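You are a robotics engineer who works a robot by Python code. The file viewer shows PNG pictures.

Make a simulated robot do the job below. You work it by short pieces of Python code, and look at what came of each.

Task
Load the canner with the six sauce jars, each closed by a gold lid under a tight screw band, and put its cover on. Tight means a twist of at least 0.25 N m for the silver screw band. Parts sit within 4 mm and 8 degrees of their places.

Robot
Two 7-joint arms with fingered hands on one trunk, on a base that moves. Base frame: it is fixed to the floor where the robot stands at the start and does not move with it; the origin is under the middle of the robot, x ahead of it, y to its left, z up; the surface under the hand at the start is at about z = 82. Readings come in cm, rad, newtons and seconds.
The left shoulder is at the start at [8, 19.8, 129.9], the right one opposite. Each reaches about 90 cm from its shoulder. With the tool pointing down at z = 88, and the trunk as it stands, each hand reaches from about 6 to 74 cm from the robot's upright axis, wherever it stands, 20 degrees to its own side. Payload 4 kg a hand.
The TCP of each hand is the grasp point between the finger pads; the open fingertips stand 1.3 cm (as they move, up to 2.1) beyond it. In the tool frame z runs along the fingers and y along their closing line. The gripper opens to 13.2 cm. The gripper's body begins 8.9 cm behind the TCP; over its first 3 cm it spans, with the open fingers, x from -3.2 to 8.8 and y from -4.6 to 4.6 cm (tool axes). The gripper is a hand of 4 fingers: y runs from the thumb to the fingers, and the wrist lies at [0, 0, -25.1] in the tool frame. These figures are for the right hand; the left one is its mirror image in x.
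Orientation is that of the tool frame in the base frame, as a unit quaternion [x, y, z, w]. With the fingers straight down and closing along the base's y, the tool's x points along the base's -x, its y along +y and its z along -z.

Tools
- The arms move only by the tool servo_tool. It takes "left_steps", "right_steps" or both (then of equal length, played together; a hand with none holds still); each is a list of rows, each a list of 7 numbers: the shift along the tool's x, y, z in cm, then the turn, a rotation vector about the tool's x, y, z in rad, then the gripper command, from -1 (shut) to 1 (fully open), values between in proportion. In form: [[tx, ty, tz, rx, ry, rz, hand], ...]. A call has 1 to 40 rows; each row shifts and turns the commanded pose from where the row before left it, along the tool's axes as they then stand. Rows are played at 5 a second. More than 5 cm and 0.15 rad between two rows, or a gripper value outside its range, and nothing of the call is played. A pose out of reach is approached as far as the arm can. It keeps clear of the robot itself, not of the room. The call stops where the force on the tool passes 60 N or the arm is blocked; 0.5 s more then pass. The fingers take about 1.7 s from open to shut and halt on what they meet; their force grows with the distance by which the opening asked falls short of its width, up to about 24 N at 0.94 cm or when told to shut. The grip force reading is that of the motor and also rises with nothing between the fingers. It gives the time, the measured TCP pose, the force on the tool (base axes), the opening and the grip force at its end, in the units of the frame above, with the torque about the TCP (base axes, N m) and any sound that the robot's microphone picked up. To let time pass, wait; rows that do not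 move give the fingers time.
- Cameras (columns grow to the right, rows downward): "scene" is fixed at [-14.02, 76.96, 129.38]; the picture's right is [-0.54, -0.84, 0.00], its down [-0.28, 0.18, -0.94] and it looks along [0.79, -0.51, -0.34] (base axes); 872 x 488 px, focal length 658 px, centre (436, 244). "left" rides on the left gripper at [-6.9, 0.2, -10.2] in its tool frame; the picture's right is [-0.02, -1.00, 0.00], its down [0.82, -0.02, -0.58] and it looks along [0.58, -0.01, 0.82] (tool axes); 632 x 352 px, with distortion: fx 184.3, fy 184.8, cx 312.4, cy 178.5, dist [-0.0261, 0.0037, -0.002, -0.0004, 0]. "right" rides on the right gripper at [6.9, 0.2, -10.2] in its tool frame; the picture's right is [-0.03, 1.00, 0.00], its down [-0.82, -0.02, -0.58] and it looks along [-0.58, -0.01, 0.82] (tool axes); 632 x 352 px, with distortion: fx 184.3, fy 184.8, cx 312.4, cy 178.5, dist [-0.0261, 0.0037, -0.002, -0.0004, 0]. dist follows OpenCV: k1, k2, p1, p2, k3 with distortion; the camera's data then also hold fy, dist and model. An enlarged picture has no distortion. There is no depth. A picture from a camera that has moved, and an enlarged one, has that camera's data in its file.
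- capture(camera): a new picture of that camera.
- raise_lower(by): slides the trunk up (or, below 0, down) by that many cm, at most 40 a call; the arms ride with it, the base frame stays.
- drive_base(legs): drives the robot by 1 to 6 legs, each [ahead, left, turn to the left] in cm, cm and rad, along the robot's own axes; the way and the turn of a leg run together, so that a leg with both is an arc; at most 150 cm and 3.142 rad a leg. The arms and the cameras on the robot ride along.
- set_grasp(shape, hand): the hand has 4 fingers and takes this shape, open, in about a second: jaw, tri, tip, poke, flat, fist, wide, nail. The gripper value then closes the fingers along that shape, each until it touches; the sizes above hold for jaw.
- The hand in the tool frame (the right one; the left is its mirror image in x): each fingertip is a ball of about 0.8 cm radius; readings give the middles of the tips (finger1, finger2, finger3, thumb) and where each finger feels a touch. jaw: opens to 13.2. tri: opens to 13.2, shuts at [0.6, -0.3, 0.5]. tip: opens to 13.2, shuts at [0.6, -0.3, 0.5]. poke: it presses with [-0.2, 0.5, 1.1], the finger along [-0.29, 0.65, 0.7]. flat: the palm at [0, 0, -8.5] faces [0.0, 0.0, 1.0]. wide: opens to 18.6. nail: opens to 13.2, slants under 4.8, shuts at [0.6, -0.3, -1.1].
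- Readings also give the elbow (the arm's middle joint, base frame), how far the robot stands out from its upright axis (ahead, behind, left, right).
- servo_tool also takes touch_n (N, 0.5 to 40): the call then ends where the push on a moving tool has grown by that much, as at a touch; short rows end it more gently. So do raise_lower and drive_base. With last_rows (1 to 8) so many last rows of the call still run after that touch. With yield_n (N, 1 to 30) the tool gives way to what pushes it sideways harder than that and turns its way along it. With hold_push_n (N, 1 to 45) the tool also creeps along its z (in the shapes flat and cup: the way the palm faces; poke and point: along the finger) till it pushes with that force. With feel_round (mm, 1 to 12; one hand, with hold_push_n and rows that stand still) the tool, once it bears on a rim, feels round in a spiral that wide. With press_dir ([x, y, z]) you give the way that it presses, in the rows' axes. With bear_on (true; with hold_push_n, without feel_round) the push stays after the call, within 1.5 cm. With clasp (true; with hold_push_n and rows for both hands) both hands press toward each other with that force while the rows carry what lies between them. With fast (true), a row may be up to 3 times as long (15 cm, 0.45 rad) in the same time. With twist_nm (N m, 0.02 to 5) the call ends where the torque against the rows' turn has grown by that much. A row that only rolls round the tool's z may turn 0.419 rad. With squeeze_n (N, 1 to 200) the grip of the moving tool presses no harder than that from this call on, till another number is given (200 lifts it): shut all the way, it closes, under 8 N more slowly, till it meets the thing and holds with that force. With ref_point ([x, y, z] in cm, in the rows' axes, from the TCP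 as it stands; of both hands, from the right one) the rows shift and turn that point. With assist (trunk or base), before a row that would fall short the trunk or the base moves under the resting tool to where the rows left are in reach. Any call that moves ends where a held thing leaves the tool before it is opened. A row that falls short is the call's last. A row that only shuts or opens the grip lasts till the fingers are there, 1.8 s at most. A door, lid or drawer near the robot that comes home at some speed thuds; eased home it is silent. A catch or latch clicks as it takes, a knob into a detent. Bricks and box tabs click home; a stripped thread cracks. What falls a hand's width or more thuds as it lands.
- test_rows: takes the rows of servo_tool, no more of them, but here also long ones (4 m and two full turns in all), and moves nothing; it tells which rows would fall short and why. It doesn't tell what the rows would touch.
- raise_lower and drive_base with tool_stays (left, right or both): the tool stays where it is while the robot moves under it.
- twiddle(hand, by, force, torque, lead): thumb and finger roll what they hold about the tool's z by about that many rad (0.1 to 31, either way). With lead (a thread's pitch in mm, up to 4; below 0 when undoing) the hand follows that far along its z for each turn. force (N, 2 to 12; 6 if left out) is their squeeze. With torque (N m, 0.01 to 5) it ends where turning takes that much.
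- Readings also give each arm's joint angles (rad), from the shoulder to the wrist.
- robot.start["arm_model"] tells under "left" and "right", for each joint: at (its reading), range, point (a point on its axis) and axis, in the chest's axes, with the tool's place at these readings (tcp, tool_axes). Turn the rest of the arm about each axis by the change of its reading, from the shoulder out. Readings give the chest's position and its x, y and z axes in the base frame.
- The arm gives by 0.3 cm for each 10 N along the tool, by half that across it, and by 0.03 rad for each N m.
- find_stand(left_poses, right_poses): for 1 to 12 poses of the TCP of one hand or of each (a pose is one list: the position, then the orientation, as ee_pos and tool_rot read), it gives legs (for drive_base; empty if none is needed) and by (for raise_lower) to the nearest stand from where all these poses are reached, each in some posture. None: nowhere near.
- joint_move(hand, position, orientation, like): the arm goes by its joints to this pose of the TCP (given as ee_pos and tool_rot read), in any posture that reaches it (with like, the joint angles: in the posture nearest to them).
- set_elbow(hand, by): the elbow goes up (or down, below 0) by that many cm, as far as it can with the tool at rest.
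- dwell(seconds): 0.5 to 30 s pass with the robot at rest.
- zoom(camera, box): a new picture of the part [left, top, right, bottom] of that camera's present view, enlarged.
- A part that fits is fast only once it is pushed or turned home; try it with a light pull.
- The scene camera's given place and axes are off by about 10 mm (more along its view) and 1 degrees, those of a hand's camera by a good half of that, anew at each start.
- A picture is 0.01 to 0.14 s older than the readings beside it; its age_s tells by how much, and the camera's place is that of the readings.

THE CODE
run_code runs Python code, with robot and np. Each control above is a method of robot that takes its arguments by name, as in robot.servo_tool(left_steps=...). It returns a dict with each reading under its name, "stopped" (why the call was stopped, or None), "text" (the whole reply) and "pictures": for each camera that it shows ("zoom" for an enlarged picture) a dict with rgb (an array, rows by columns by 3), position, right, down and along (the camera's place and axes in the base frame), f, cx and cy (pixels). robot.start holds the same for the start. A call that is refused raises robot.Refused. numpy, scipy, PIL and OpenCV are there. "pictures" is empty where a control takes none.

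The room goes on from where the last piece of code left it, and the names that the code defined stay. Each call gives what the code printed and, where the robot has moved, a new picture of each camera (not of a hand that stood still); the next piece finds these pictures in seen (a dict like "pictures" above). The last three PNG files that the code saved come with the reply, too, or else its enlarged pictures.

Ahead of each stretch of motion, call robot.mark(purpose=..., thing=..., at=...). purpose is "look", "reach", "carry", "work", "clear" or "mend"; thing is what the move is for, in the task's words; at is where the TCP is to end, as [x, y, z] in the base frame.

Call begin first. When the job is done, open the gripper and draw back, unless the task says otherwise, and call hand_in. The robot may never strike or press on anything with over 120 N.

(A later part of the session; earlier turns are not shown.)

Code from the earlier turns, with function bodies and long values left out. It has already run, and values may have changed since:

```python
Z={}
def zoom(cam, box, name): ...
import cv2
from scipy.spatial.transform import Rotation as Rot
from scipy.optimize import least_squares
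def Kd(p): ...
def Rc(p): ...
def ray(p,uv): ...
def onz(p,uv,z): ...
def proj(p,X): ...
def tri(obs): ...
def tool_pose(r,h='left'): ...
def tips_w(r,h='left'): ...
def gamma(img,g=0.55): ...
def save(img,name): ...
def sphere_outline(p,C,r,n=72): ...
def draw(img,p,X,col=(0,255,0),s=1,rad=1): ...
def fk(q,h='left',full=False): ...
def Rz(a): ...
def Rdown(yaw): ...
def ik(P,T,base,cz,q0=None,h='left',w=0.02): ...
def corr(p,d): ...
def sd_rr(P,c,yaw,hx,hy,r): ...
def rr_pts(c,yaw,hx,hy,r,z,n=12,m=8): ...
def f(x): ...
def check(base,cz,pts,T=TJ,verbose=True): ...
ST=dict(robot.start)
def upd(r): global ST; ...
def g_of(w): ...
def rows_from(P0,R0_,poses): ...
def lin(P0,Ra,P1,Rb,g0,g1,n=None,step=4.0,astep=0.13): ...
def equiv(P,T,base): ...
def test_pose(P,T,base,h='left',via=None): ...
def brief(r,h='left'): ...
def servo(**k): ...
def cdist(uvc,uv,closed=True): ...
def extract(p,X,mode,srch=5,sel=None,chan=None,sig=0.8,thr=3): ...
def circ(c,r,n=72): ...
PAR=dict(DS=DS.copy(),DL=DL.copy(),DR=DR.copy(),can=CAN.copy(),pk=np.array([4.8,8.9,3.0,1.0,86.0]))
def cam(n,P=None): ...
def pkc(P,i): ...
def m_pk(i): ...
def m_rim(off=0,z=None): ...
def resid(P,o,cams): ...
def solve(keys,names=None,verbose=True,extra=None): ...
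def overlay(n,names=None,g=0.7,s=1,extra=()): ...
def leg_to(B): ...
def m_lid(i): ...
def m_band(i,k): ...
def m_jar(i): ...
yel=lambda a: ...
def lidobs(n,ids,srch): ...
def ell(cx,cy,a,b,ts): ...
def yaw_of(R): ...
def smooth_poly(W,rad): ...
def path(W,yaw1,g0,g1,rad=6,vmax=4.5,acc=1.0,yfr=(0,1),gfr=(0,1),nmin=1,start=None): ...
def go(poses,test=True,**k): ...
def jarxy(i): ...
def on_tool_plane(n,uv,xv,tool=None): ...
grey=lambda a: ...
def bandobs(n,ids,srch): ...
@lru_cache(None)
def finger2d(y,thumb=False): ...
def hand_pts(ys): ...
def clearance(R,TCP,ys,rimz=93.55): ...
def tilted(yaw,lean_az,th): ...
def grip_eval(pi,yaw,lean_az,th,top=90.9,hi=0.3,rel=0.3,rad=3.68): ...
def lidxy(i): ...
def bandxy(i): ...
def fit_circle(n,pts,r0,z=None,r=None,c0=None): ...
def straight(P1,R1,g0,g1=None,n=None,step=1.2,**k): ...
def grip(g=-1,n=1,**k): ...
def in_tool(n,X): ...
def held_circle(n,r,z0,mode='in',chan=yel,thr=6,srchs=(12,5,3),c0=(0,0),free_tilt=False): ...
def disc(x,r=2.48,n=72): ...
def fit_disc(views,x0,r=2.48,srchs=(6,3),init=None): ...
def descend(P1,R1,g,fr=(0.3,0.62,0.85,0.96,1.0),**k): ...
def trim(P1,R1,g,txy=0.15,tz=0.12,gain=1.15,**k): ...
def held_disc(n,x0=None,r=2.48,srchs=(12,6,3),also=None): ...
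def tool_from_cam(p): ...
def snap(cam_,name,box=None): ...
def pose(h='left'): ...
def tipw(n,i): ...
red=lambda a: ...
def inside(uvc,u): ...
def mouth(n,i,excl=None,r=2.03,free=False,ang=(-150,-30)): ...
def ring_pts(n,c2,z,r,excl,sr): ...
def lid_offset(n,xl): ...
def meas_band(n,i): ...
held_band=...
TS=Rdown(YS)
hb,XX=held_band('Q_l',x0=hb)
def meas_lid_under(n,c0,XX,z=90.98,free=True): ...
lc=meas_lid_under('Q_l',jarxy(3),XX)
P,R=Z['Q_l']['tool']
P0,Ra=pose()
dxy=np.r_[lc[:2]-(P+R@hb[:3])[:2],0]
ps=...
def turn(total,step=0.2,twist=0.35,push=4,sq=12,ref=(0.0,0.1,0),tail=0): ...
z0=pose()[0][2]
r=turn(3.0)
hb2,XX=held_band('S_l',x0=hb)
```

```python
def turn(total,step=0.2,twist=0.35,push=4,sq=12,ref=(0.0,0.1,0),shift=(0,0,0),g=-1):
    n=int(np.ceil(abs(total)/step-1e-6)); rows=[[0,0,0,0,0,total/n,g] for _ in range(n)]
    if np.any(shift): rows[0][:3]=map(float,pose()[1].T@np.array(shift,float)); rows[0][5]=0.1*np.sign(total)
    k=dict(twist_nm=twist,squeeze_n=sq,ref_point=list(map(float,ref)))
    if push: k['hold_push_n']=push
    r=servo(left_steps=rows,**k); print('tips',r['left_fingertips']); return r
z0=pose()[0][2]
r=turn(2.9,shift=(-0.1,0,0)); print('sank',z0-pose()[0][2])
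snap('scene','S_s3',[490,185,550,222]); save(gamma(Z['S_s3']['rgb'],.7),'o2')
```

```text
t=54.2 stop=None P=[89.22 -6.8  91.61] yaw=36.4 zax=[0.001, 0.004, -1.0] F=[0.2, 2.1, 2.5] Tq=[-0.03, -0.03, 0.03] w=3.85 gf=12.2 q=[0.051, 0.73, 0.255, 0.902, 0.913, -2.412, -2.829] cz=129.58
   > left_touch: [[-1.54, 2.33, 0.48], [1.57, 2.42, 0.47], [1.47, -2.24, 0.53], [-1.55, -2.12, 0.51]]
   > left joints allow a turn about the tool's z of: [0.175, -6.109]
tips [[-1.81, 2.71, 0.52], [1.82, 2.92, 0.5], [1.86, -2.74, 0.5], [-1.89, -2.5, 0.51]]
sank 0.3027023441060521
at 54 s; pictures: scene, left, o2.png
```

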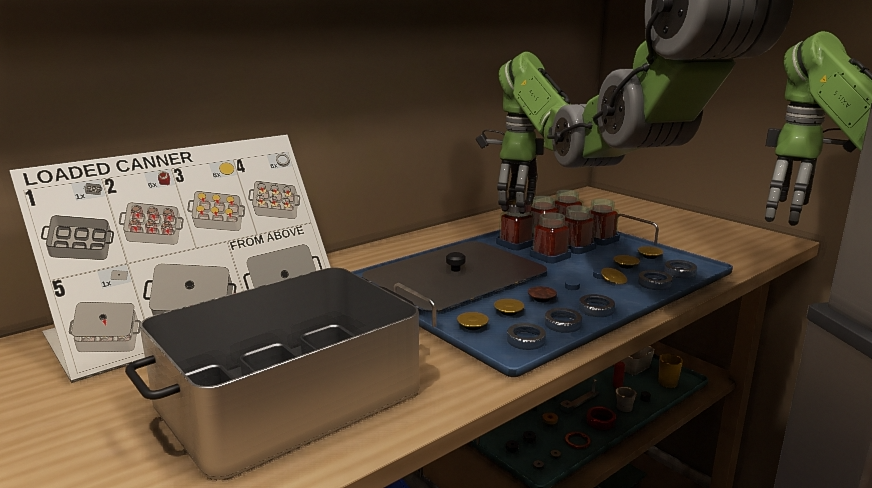

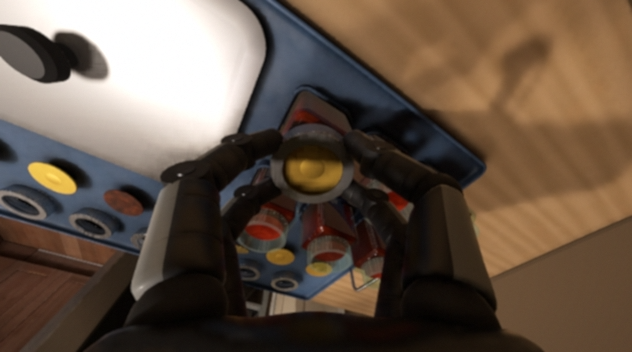

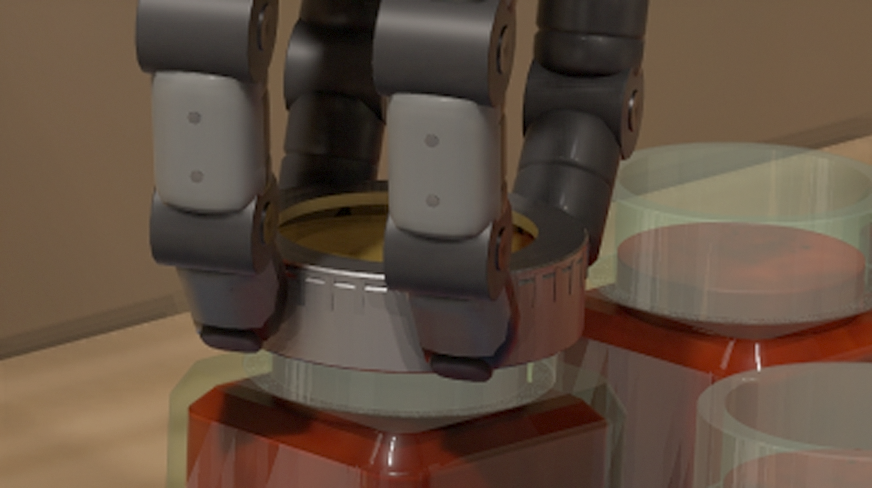

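```python
GO=g_of(5.5)
def rewind(total,dz=0.0,shift=(0,0,0)):
    n=int(np.ceil(total/0.4)); 
    rows=[[0,0,0,0,0,0,g_of(4.8)],[*map(float,pose()[1].T@(np.array(shift,float)+[0,0,dz])),0,0,0,GO]]+[[0,0,0,0,0,-total/n,GO] for _ in range(n)]
    return servo(left_steps=rows)
r=rewind(4.8)
r=grip(-1,squeeze_n=12)
z0=pose()[0][2]
r=turn(4.7,step=0.16); print('sank',z0-pose()[0][2])
snap('scene','S_s4',[490,185,550,222]); save(gamma(Z['S_s4']['rgb'],.7),'o2')
```

```text
t=59.3 stop=None P=[89.05 -6.86 91.59] yaw=-48.7 zax=[-0.005, -0.002, -1.0] F=[0.1, 1.3, 0.8] Tq=[-0.01, -0.01, 0.01] w=5.42 gf=0.1 q=[0.049, 0.595, 0.831, 0.274, 0.719, -2.103, 1.772] cz=129.24
   > left joints allow a turn about the tool's z of: [4.887, -1.222]
t=61.1 stop=None P=[88.92 -6.88 91.51] yaw=-48.9 zax=[-0.006, 0.001, -1.0] F=[0.6, 0.2, -1.6] Tq=[-0.02, 0.03, -0.01] w=3.99 gf=12.3 q=[0.051, 0.599, 0.826, 0.272, 0.719, -2.101, 1.768] cz=129.23
   > left_touch: [[-1.43, 2.35, 0.53], [1.57, 2.58, 0.51], [1.51, -2.43, 0.57], [-1.59, -2.1, 0.45]]
   > left joints allow a turn about the tool's z of: [4.887, -1.222]
tips [[-1.73, 2.72, 0.48], [1.75, 2.88, 0.46], [1.79, -2.77, 0.51], [-1.88, -2.62, 0.47]]
t=67.1 stop=stopped in row 28 (left hand): the torque grew by the amount asked; the commanded pose is now the measured one P=[89.12 -6.81 91.18] yaw=80.3 zax=[-0.004, 0.002, -1.0] F=[-0.5, 1.4, 0.9] Tq=[0.0, -0.01, 0.01] w=3.9 gf=12.0 q=[0.052, 0.67, 0.417, 0.761, 0.873, -2.347, -2.107] cz=129.23
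   > left_touch: [[-1.47, 2.42, 0.5], [1.62, 2.42, 0.47], [1.5, -2.21, 0.38], [-1.61, -2.06, 0.54]]
   > left joints allow a turn about the tool's z of: [0.873, -5.236]
   > stopped in row 28 (left hand): the torque grew by the amount asked; the commanded pose is now the measured one
tips [[-1.81, 2.78, 0.51], [1.75, 2.88, 0.46], [1.73, -2.57, 0.48], [-1.87, -2.56, 0.52]]
sank 0.4728510620514612
at 67 s; pictures: scene, left, o2.png
```

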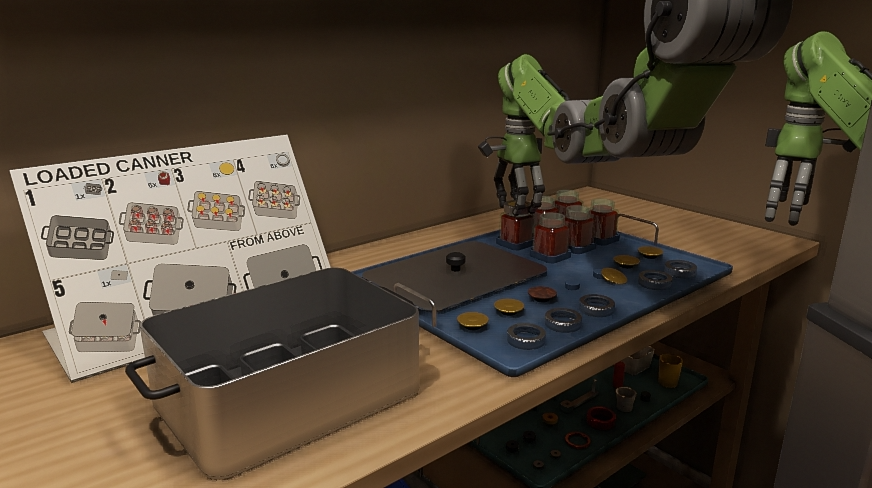

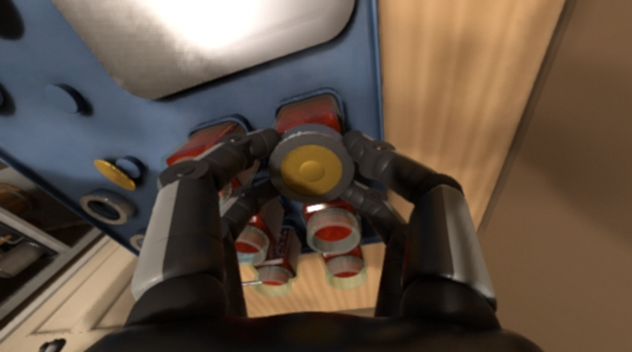

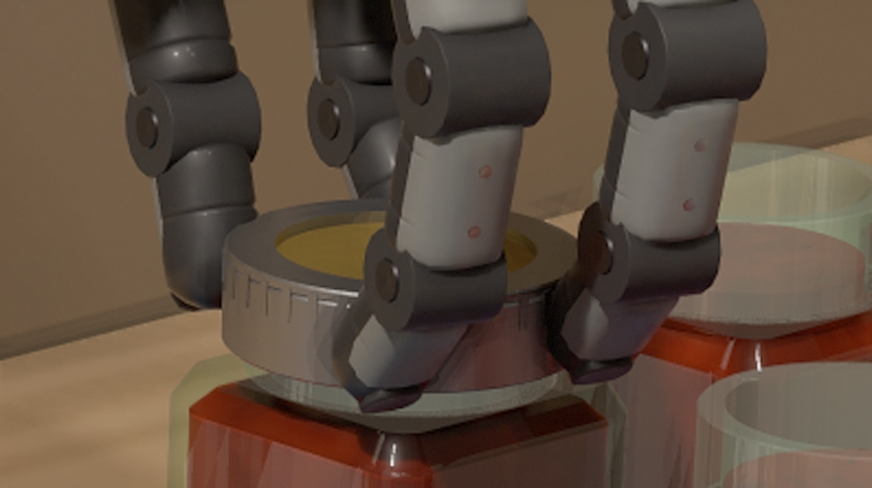

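```python
y0=yaw_of(pose()[1])
r=servo(left_steps=[[0,0,0,0,0,0.03,-1]]*4,twist_nm=0.5,squeeze_n=12,ref_point=[0,0.1,0]); print(r['left_fingertips'],r['left_touch'],'turned',y0-yaw_of(pose()[1]))
snap('scene','S_s5',[490,185,550,222]); save(gamma(Z['S_s5']['rgb'],.7),'o2')
```

```text
t=68.6 stop=stopped in row 4 (left hand): the torque grew by the amount asked; the commanded pose is now the measured one P=[89.12 -6.77 91.18] yaw=75.5 zax=[-0.001, 0.002, -1.0] F=[-1.3, 0.3, 0.6] Tq=[-0.01, 0.03, 0.39] w=3.94 gf=12.1 q=[0.052, 0.674, 0.408, 0.768, 0.874, -2.351, -2.189] cz=129.24
   > left_touch: [[-1.6, 2.43, 0.48], [1.61, 2.4, 0.51], [1.54, -2.22, 0.4], [-1.68, -2.1, 0.47]]
   > left joints allow a turn about the tool's z of: [0.873, -5.411]
   > stopped in row 4 (left hand): the torque grew by the amount asked; the commanded pose is now the measured one
[[-1.81, 2.78, 0.51], [1.8, 2.8, 0.52], [1.73, -2.57, 0.48], [-2.04, -2.55, 0.6]] [[-1.6, 2.43, 0.48], [1.61, 2.4, 0.51], [1.54, -2.22, 0.4], [-1.68, -2.1, 0.47]] turned 0.08396413874357633
at 69 s; pictures: scene, left, o2.png
```

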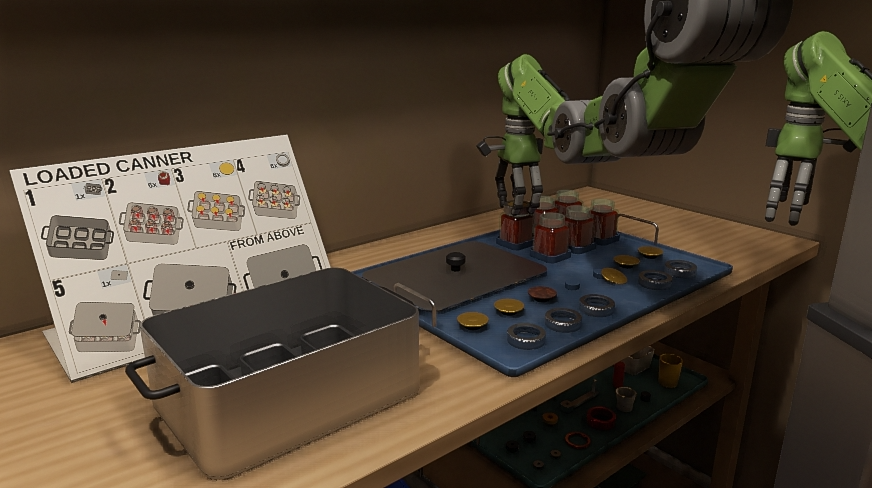

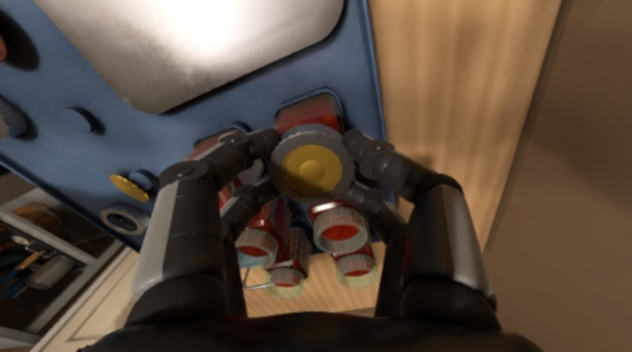

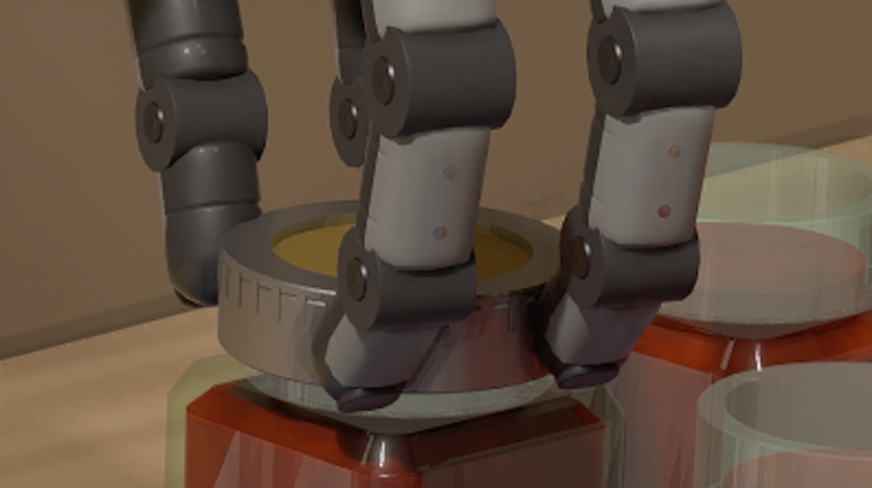

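```python
yc=PAR['can'][2]
for pi,name,inward in ((0,'far-left',yc+np.radians(225)),(3,'near-left',yc+np.radians(-45)),(2,'far-right',yc+np.radians(135)),(5,'near-right',yc+np.radians(45))):
    res=[]
    for yw in np.arange(-270,90,15):
        for la in np.arange(-45,46,15):
            for th in (6,8,10,12,15):
                e=grip_eval(pi,yc+np.radians(yw),inward+np.radians(la),np.radians(th),top=90.95,hi=0.25,rel=0.4,rad=3.3)
                if e[0]<=1.0: res.append((e[2],e[1],e[0],yw,la,th))
    res.sort(reverse=True); print(name); print(np.array(res[:7]))
snap('left','T_l',[250,70,380,170]); save(cv2.resize(gamma(Z['T_l']['rgb'],.6),None,fx=2,fy=2,interpolation=cv2.INTER_CUBIC),'o1')
snap('scene','T_s',[480,195,580,251]); save(gamma(Z['T_s']['rgb'],.6),'o2')
```

```text
far-left
[[   0.18    0.48    0.96 -270.    -45.     10.  ]
 [   0.18    0.48    0.96  -90.    -45.     10.  ]
 [   0.17    0.38    0.87   75.    -45.      8.  ]
 [   0.15    0.35    0.9    60.    -30.      8.  ]
 [   0.15    0.36    0.92   75.    -30.      8.  ]
 [   0.14    0.25    0.92   60.    -45.      8.  ]
 [   0.14    0.36    0.96 -225.      0.     10.  ]]
near-left
[[   0.27    0.49    0.96 -105.     30.     10.  ]
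 [   0.26    0.48    0.94 -225.      0.     15.  ]
 [   0.24    0.42    0.96 -120.     15.     10.  ]
 [   0.19    0.4     0.76 -225.      0.     12.  ]
 [   0.18    0.38    0.92 -120.     45.      8.  ]
 [   0.18    0.48    0.96  -90.     45.     10.  ]
 [   0.18    0.48    0.96 -270.     45.     10.  ]]
far-right
[[   0.27    0.49    0.96   75.     30.     10.  ]
 [   0.26    0.48    0.94  -45.      0.     15.  ]
 [   0.24    0.42    0.96   60.     15.     10.  ]
 [   0.19    0.4     0.76  -45.      0.     12.  ]
 [   0.18    0.38    0.92   60.     45.      8.  ]
 [   0.18    0.48    0.96  -90.     45.     10.  ]
 [   0.18    0.48    0.96 -270.     45.     10.  ]]
near-right
[[   0.18    0.48    0.96  -90.    -45.     10.  ]
 [   0.18    0.48    0.96 -270.    -45.     10.  ]
 [   0.17    0.38    0.87 -105.    -45.      8.  ]
 [   0.15    0.35    0.9  -120.    -30.      8.  ]
 [   0.15    0.36    0.92 -105.    -30.      8.  ]
 [   0.14    0.25    0.92 -120.    -45.      8.  ]
 [   0.14    0.36    0.96  -45.      0.     10.  ]]
at 69 s; pictures: o1.png, o2.png
```

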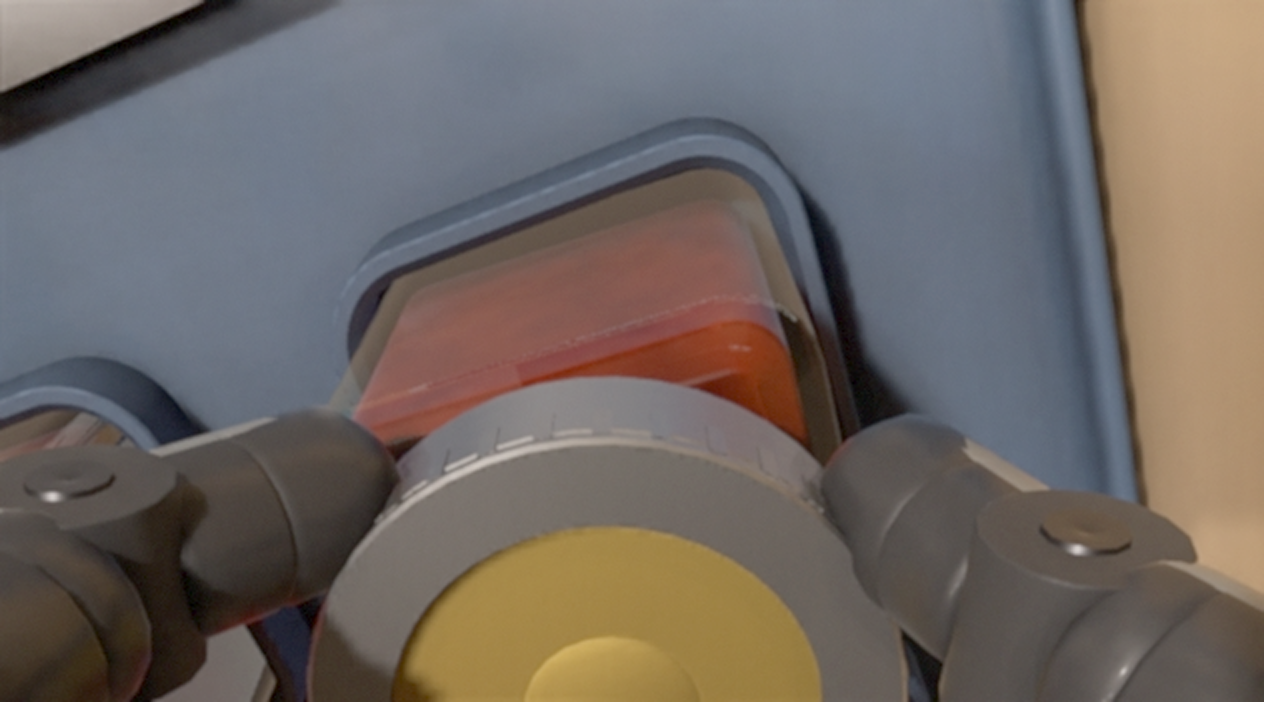

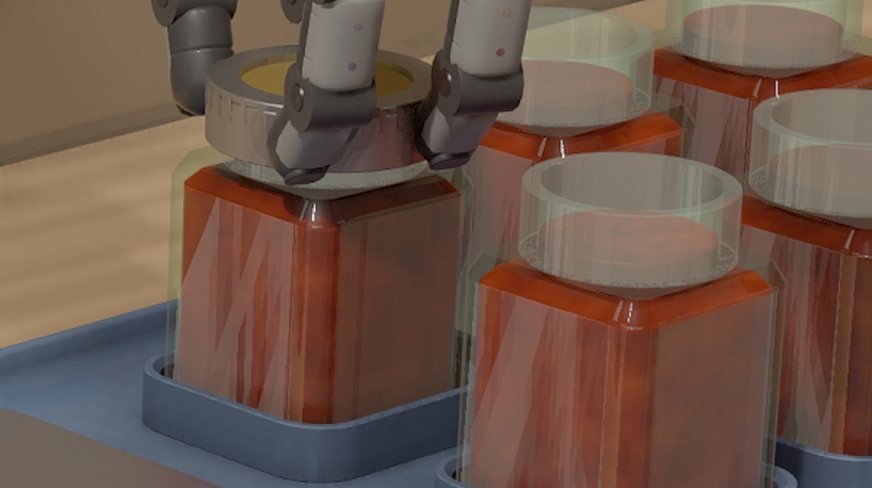

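```python
def az_of(n,uv,z):
    X=onz(cam(n),np.array(uv,float)/2-.25,z); v=X[-1]-X[0]; return round((np.degrees(np.arctan2(v[1],v[0]))+45)%90-45,2),X
print('glass',az_of('T_l',[(400,392),(715,298)],88.5)); print('sauce',az_of('T_l',[(520,383),(715,322)],88.6)); print('cup',az_of('T_l',[(400,268),(680,164)],83.9))
def jar_model(c,yaw,h=2.85,r=1.0,zs=(82.6,88.5)): return [rr_pts(c,yaw,h,h,r,z,n=8,m=6) for z in zs]
ex=jar_model(jarxy(0),yc)+jar_model(jarxy(3),yc-np.radians(4))+[rr_pts(jarxy(3),yc,3.3,3.3,1.4,83.9)]+[circ(np.r_[jarxy(3),91.25],2.86,40)]
snap('scene','T_s2',[485,195,595,268])
save(overlay('T_s2',g=.6,extra=ex),'o2'); save(overlay('T_l',g=.6,s=2,extra=ex[2:]),'o1')
hb,XX=held_band('T_l',x0=[0,0.1,0,0,0]) if False else (hb,XX)
```

```text
glass (np.float64(4.01), array([[87.18, -3.97, 88.5 ],
       [90.51, -3.73, 88.5 ]]))
sauce (np.float64(4.96), array([[88.43, -4.11, 88.6 ],
       [90.47, -3.93, 88.6 ]]))
cup (np.float64(6.6), array([[86.54, -3.8 , 83.9 ],
       [90.39, -3.36, 83.9 ]]))
at 69 s; pictures: o2.png, o1.png
```

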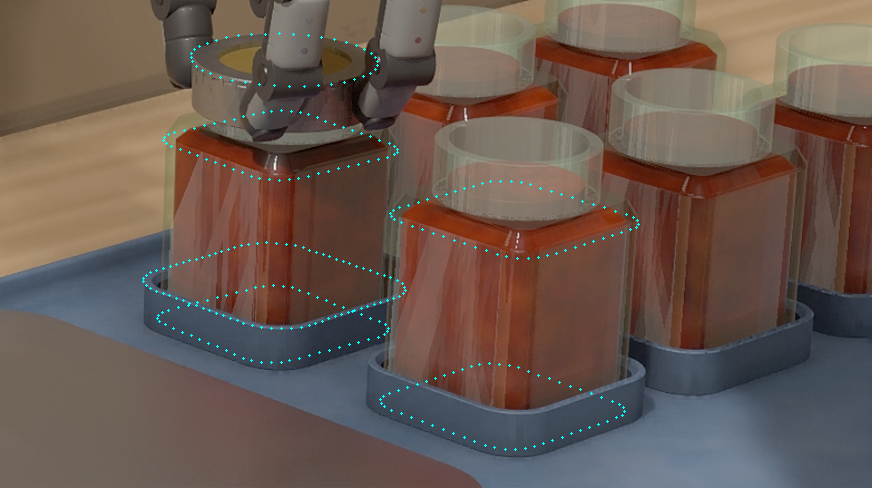

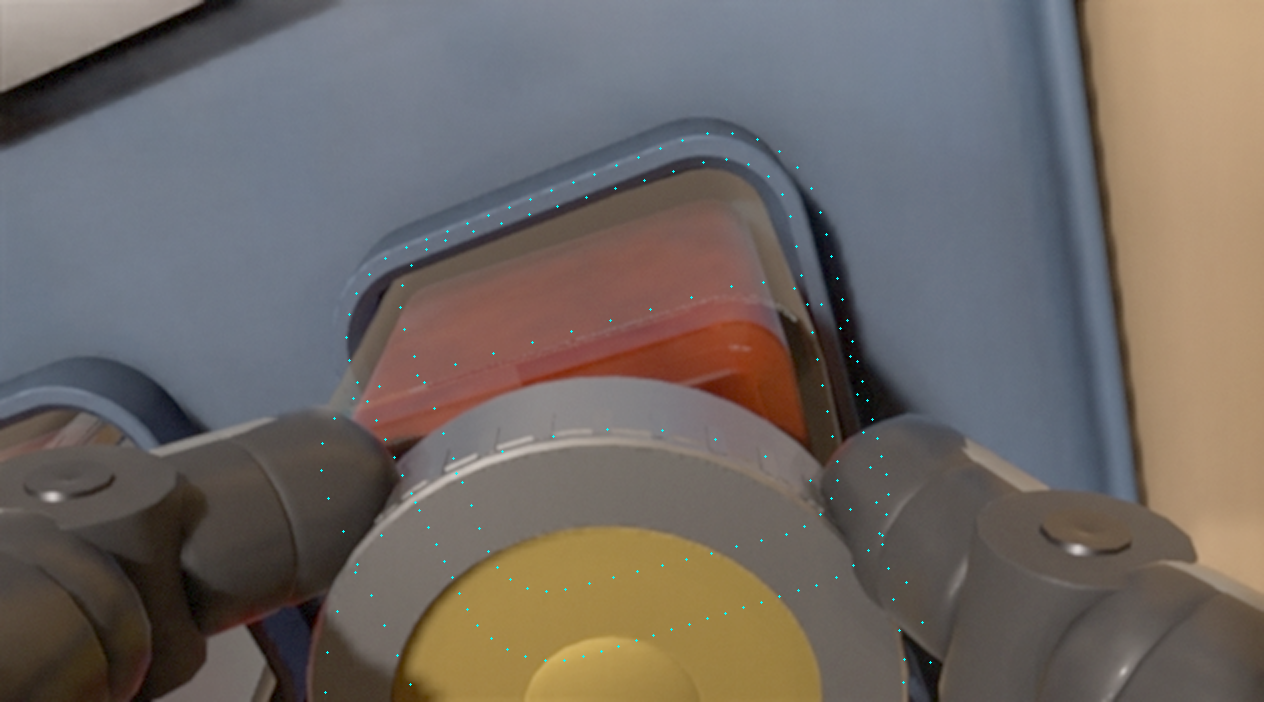

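```python
snap('left','U_l',[235,110,405,240]); hb,XX=held_band('U_l',x0=[0.05,0.1,-0.05,0,0])
P,R=Z['U_l']['tool']; top=P+R@hb[:3]; print(P,top)
JY=np.radians(4.6); LEAN=np.radians(10)
RG=tilted(JY+np.pi/2,JY,LEAN)
C=top-[0,0,0.76]; T=C-RG@np.array([0.05,0.1,0.52])
robot.mark(purpose='reach',thing='sauce jar',at=list(T))
ps=[(P,R,g_of(4.8)),(P,R,g_of(5.4))]+lin(P,R,T,RG,g_of(5.4),g_of(5.4),n=4)
r=go(ps)
snap('left','U_l2',[235,90,405,240]); P,R=Z['U_l2']['tool']
def band_free(n,top0):
    c=cam(n); x=np.array(top0,float)
    for sr in (10,5,3):
        po=extract(c,circ(x,2.81,90),'in',sr,chan=grey,thr=3); pi=extract(c,circ(x,1.99,90),'out',sr,chan=lambda a:-yel(a),thr=5)
        s=least_squares(lambda y:np.r_[0.5*cdist(proj(c,circ(y,2.81)),po),cdist(proj(c,circ(y,1.99)),pi)],x,loss='cauchy',f_scale=.7); x=s.x
    P,R=Z[n]['tool']; print('band top',x,'in tool',R.T@(x-P),len(po),len(pi),'med',np.median(abs(s.fun)).round(2)); return x
top2=band_free('U_l2',top)
tt=P+Z['U_l2']['tips']@R.T; print('tips rel band top',(tt-top2))
save(overlay('U_l2',s=2,extra=[circ(top2,2.81),circ(top2,1.99)]),'o1')
snap('scene','U_s',[485,180,565,230]); save(gamma(Z['U_s']['rgb'],.6),'o2')
```

```text
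held band [-0.06  0.21 -0.4 ] tilt deg [ 1.19 -0.32] 32 34 med 0.31
[88.99 -6.58 91.1 ] [88.8  -6.47 91.5 ]
t=71.0 stop=None P=[89.17 -6.62 91.32] yaw=94.2 zax=[-0.174, -0.009, -0.985] F=[0.3, 0.0, 0.1] Tq=[-0.02, 0.0, -0.03] w=5.37 gf=0.0 q=[0.082, 0.937, 0.276, 0.454, 0.913, -2.313, -1.908] cz=129.28
   > left joints allow a turn about the tool's z of: [1.047, -5.061]
band top [88.9  -6.73 91.33] in tool [ 0.08  0.2  -0.08] 66 90 med 0.46
tips rel band top [[-3.51  1.66 -0.02]
 [-3.33 -1.93  0.06]
 [ 3.72 -1.44 -1.19]
 [ 3.4   2.28 -1.24]]
at 71 s; pictures: scene, left, o1.png, o2.png
```

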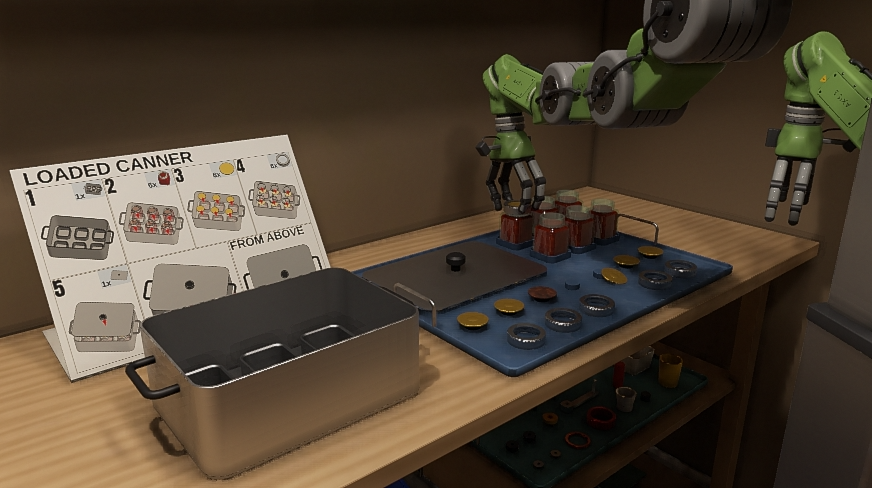

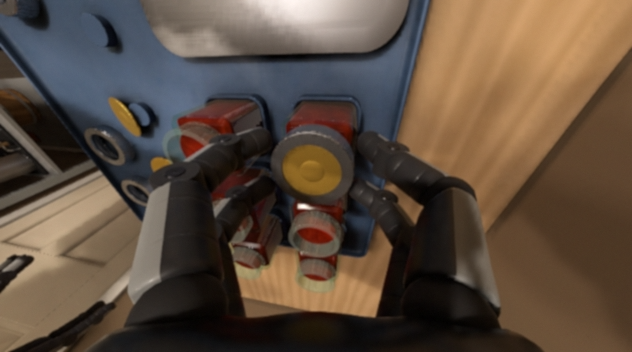

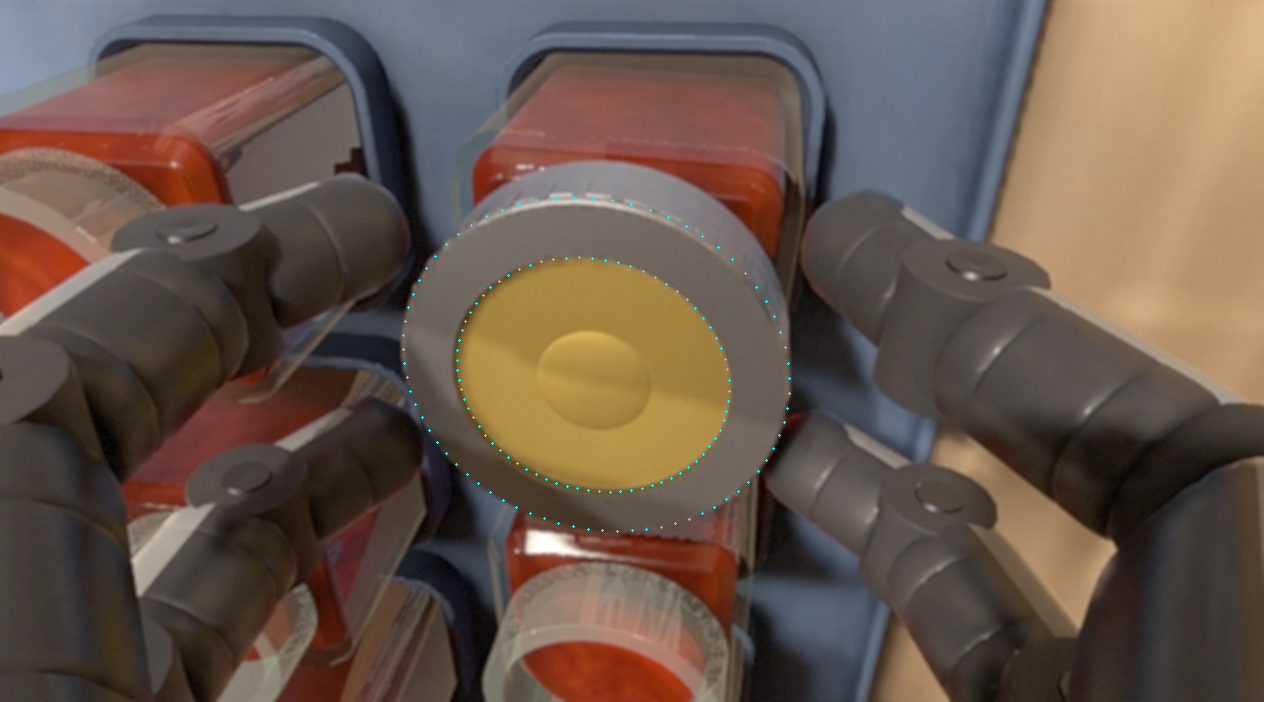

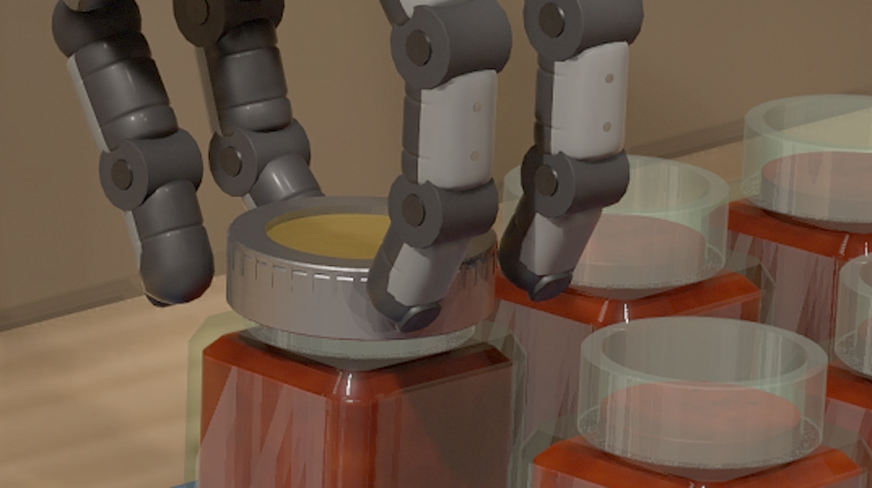

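```python
T=P+[-0.05,-0.1,-0.22]
r=go([(T,RG,g_of(5.4))]); r=grip(-1,squeeze_n=18)
snap('left','V_l',[235,90,405,240]); P,R=Z['V_l']['tool']; top2=band_free('V_l',top2)
print('tips rel band top',(P+Z['V_l']['tips']@R.T-top2))
JT=R.T@(top2-P); JR=R.T@Rz(JY)   # jar frame in the tool
robot.mark(purpose='carry',thing='sauce jar',at=[*pkc(PAR,0),90.7])
r=go([(P+[0,0,z],R,-1) for z in (0.3,0.9,1.8,2.8,3.5)]); print(r['left_fingertips'])
snap('left','V_l2',[235,90,405,240]); P,R=Z['V_l2']['tool']; top3=band_free('V_l2',P+R@JT)
def jar_pts(top,Rj):
    out=[rr_pts((0,0),0,2.8,2.8,1.0,z,n=8,m=6) for z in (-8.6,-2.7)]+[circ((0,0,0),2.86,40)]
    return [top+X@Rj.T for X in out]
ex=jar_pts(P+R@JT,R@JR)
save(overlay('V_l2',s=2,extra=ex),'o1'); snap('scene','V_s',[465,165,600,241]); save(overlay('V_s',g=.6,extra=ex),'o2')
```

```text
t=71.8 stop=None P=[89.22 -6.65 90.95] yaw=94.6 zax=[-0.171, -0.015, -0.985] F=[0.3, -1.0, -0.2] Tq=[0.04, 0.0, -0.03] w=5.37 gf=0.1 q=[0.082, 0.934, 0.272, 0.461, 0.909, -2.3, -1.906] cz=129.28
   > left joints allow a turn about the tool's z of: [1.047, -5.061]
t=73.0 stop=None P=[89.23 -6.61 90.9 ] yaw=94.7 zax=[-0.169, -0.015, -0.986] F=[0.4, -0.2, -0.4] Tq=[0.03, -0.08, 0.06] w=3.87 gf=18.0 q=[0.082, 0.927, 0.278, 0.464, 0.908, -2.302, -1.906] cz=129.27
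   > left_touch: [[-1.63, 2.46, 0.3], [1.54, 2.45, 0.34], [1.57, -2.34, 0.61], [-1.55, -2.26, 0.57]]
   > left joints allow a turn about the tool's z of: [1.047, -5.061]
tips [[-1.81, 2.75, 0.58], [1.74, 2.74, 0.46], [1.83, -2.69, 0.51], [-1.86, -2.54, 0.49]]
band top [88.99 -6.66 91.25] in tool [ 0.01  0.21 -0.24] 65 90 med 0.46
tips rel band top [[-2.78  1.6  -0.38]
 [-2.47 -1.94 -0.26]
 [ 2.87 -1.59 -1.23]
 [ 2.42  2.07 -1.19]]
t=74.8 stop=None P=[89.13 -6.74 94.57] yaw=94.6 zax=[-0.171, -0.015, -0.985] F=[0.0, 0.1, -3.0] Tq=[0.01, -0.01, -0.03] w=3.87 gf=17.9 q=[0.082, 0.902, 0.414, 0.417, 0.995, -2.424, -1.817] cz=129.27
   > left_touch: [[-1.59, 2.37, 0.41], [1.49, 2.36, 0.42], [1.61, -2.44, 0.45], [-1.54, -2.27, 0.58]]
   > left joints allow a turn about the tool's z of: [1.222, -4.887]
[[-1.81, 2.75, 0.58], [1.74, 2.74, 0.46], [1.83, -2.69, 0.51], [-1.86, -2.54, 0.49]]
band top [88.95 -6.62 94.83] in tool [ 0.02  0.2  -0.22] 56 90 med 0.43
at 75 s; pictures: scene, left, o1.png, o2.png
```

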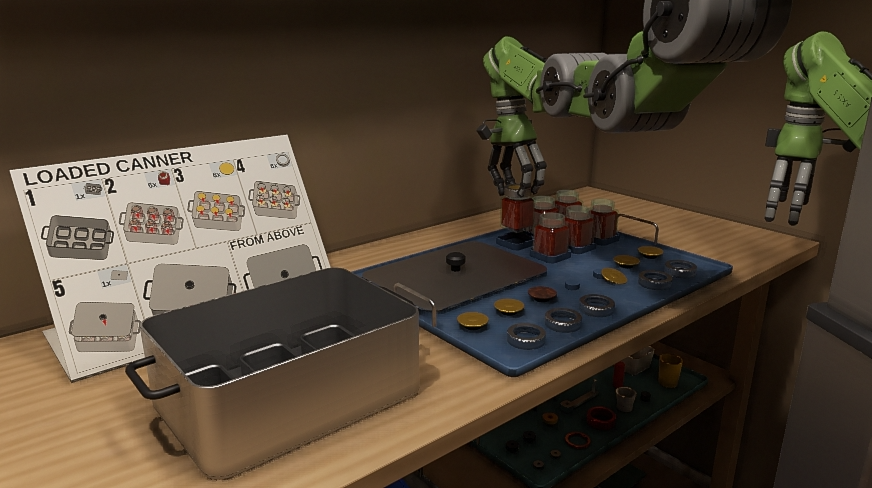

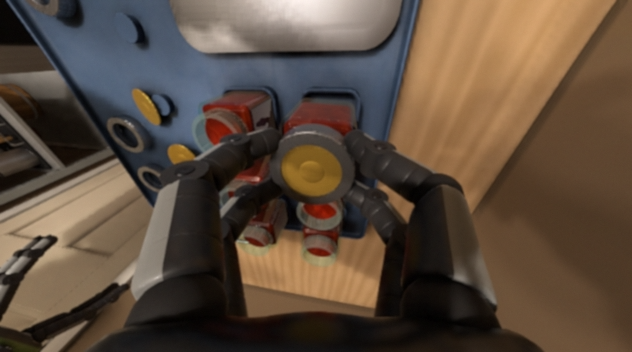

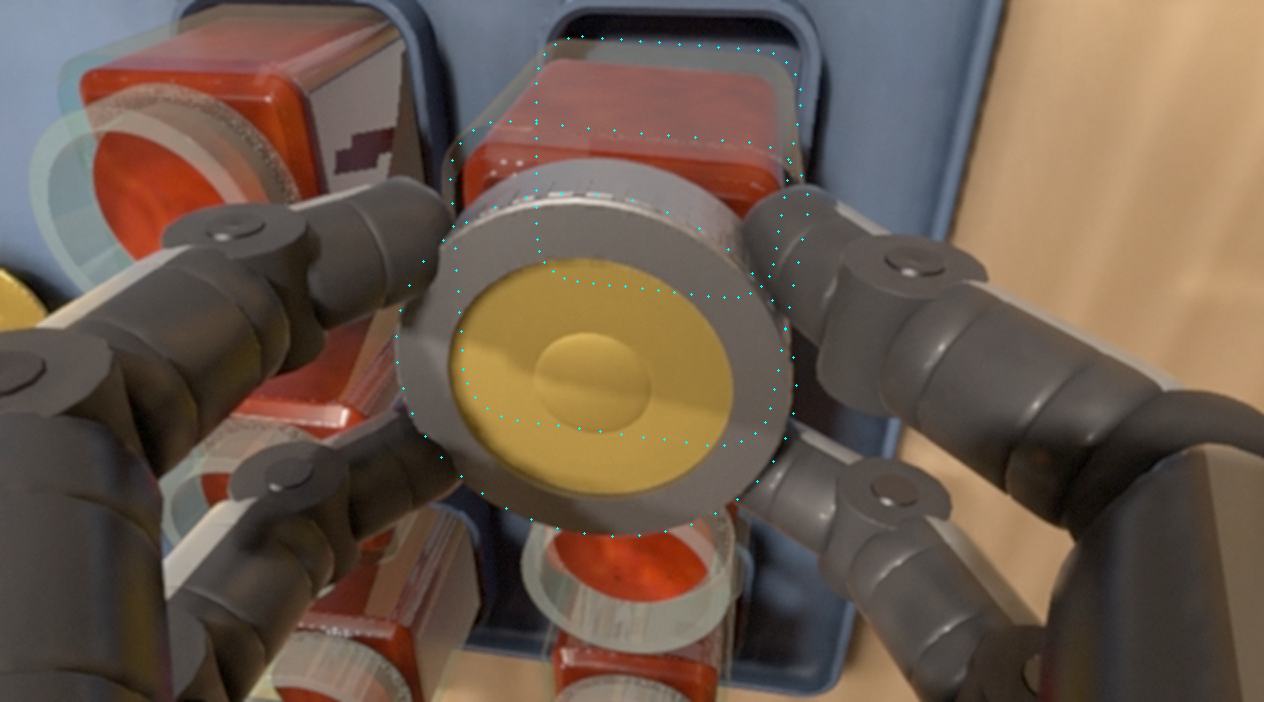

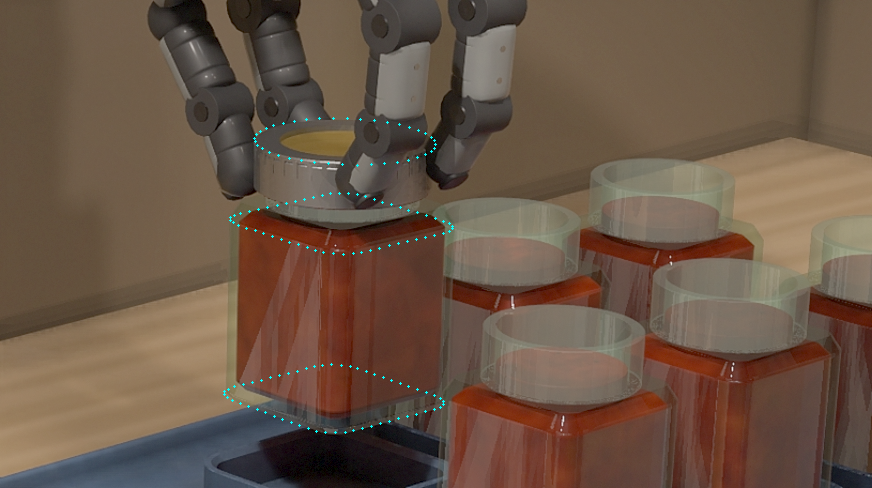

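```python
def jar_now():
    P,R=pose(); Rj=R@JR; return P+R@JT,Rj
def jar_path(W,dyaw,rad,**k):
    top,Rj=jar_now(); y0=np.arctan2(Rj[1,0],Rj[0,0])
    ps=path(W,0+dyaw,-1,-1,rad=rad,start=(top,Rdown(0)),**k)
    n=len(ps); out=[]; yy=np.unwrap([0]+[yaw_of(p[1]) for p in ps])[1:]
    tilt=Rot.from_matrix(Rj@Rz(y0).T).as_rotvec()
    for i,((X,_,g),y) in enumerate(zip(ps,yy)):
        Rt=Rot.from_rotvec(tilt*(1-(i+1)/n)).as_matrix()@Rz(y0+y)@JR.T; out.append((X-Rt@JT,Rt,g))
    return out
def wrap(a): return (a+np.pi)%(2*np.pi)-np.pi
top,Rj=jar_now(); y0=np.arctan2(Rj[1,0],Rj[0,0]); pc=pkc(PAR,0); print(pc,np.degrees(yc))
ps=jar_path([np.r_[top[:2]+[-0.5,3],104.2],np.r_[83,30,104.2],np.r_[pc,104.2],np.r_[pc,95.2]],yc+np.pi-y0,rad=[7,18,5],yfr=(0.05,0.8),acc=0.9); print(len(ps))
r=go(ps); print(r['left_fingertips'])
snap('left','W_l',[225,0,425,200]); P,R=Z['W_l']['tool']; ex=jar_pts(P+R@JT,R@JR)
save(overlay('W_l',s=2,extra=ex[:2]+[m_pk(i)(PAR) for i in range(6)]+[m_rim(-0.12)(PAR)]),'o1')
snap('scene','W_s',[140,255,330,400]); save(overlay('W_s',g=.6,extra=ex+[m_pk(0)(PAR)]),'o2')
```

```text
[63.54 63.62] 7.214032160342998
31
t=82.2 stop=None P=[63.65 63.68 94.84] yaw=-83.1 zax=[0.165, 0.024, -0.986] F=[0.6, 0.5, -2.3] Tq=[0.0, 0.03, 0.01] w=3.84 gf=18.5 q=[1.504, 0.555, 0.881, 0.363, 0.86, -2.101, -0.258] cz=129.12
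   > left_touch: [[-1.63, 2.37, 0.44], [1.57, 2.49, 0.41], [1.61, -2.36, 0.47], [-1.55, -2.15, 0.6]]
   > left joints allow a turn about the tool's z of: [2.967, -3.316]
[[-1.81, 2.75, 0.58], [1.74, 2.74, 0.46], [1.83, -2.69, 0.51], [-1.86, -2.54, 0.49]]
at 82 s; pictures: scene, left, o1.png, o2.png
```

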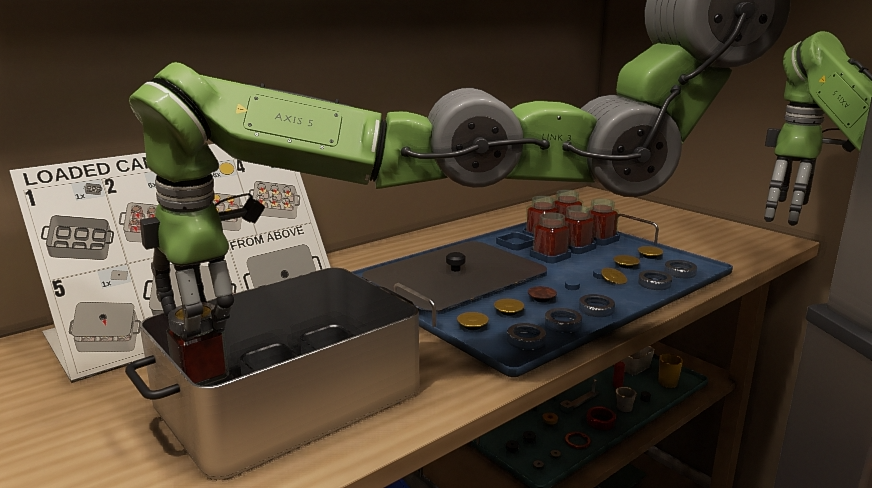

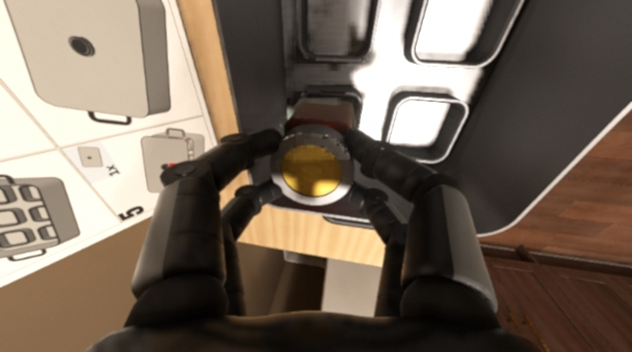

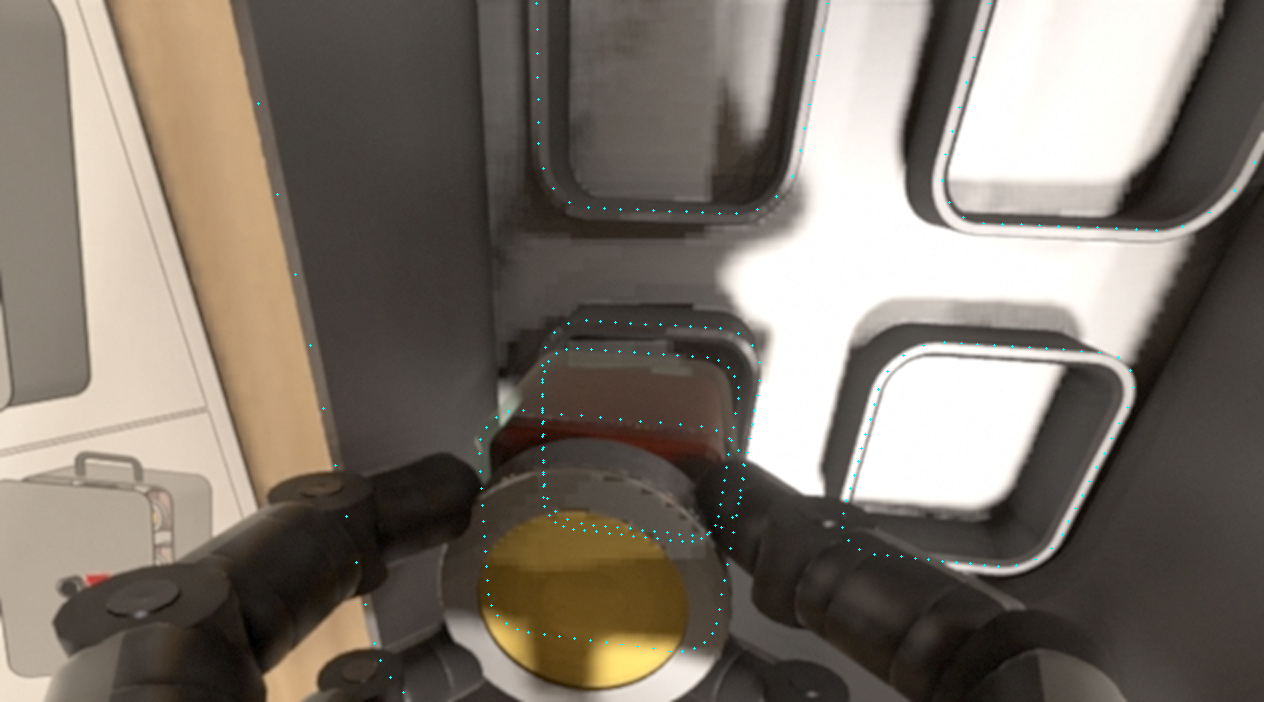

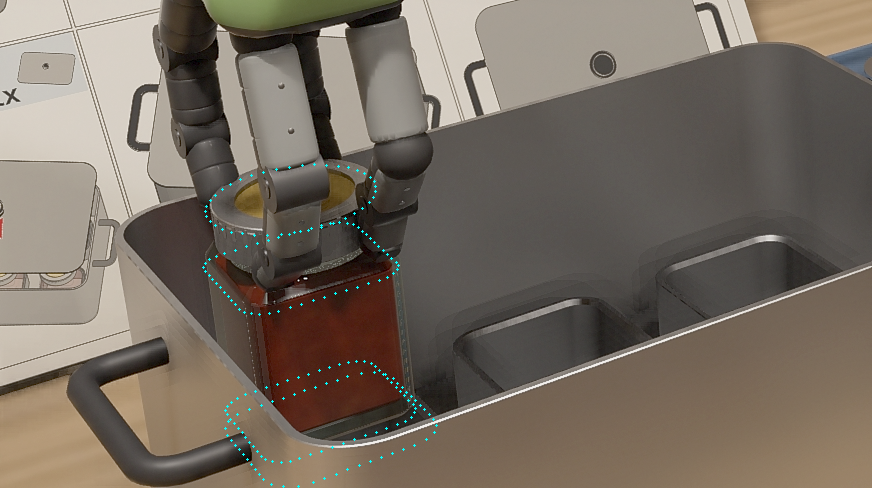

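```python
def meas_pockets(n,ids,excl=None):
    c=cam(n); x=np.zeros(4)
    def X(i,x): 
        Q=m_pk(i)(PAR); c0=np.r_[PAR['can'][:2],0]; return (Q-c0)@Rz(x[3]).T+c0+x[:3]
    for sr in (6,3):
        ob=[(i,extract(c,X(i,x),'ridge',sr,thr=1.5,sel=None if excl is None else (lambda u,_:all(inside(e,u)<-4 for e in excl)))) for i in ids]
        ob=[(i,p) for i,p in ob if len(p)]
        s=least_squares(lambda y:np.r_[np.concatenate([cdist(proj(c,X(i,y)),p) for i,p in ob]),y[2]/0.08,y[3]/0.003],x,loss='cauchy',f_scale=0.7); x=s.x
    print('pockets offset',x[:3],'yaw',np.degrees(x[3]).round(2),[len(p) for i,p in ob],'med',np.median(abs(s.fun)).round(2)); return x,[X(i,x) for i in range(6)]
px,PX=meas_pockets('W_l',[1,3,4])
top=band_free('W_l',P+R@JT)
snap('left','W_l2',[270,80,370,150]); P2,R2=Z['W_l2']['tool']; ex=jar_pts(P2+R2@JT,R2@JR)
save(overlay('W_l2',s=2,g=.5,extra=[ex[0],ex[1],PX[0]]),'o1')
bot=(P+R@JT)-8.6*(R@JR)[:,2]; print('jar bottom',bot,'pocket',PX[0].mean(0),'jar axis',(R@JR)[:,2].round(3),'yaw',np.degrees(np.arctan2((R@JR)[1,0],(R@JR)[0,0])))
```

```text
pockets offset [0.09 0.13 0.07] yaw 0.15 [27, 44, 24] med 0.24
band top [63.75 63.79 94.96] in tool [-0.05  0.24 -0.34] 59 86 med 0.44
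jar bottom [63.72 63.88 86.26] pocket [63.6  63.76 85.59] jar axis [ 0. -0.  1.] yaw -173.2308384285669
at 82 s; pictures: o1.png
```

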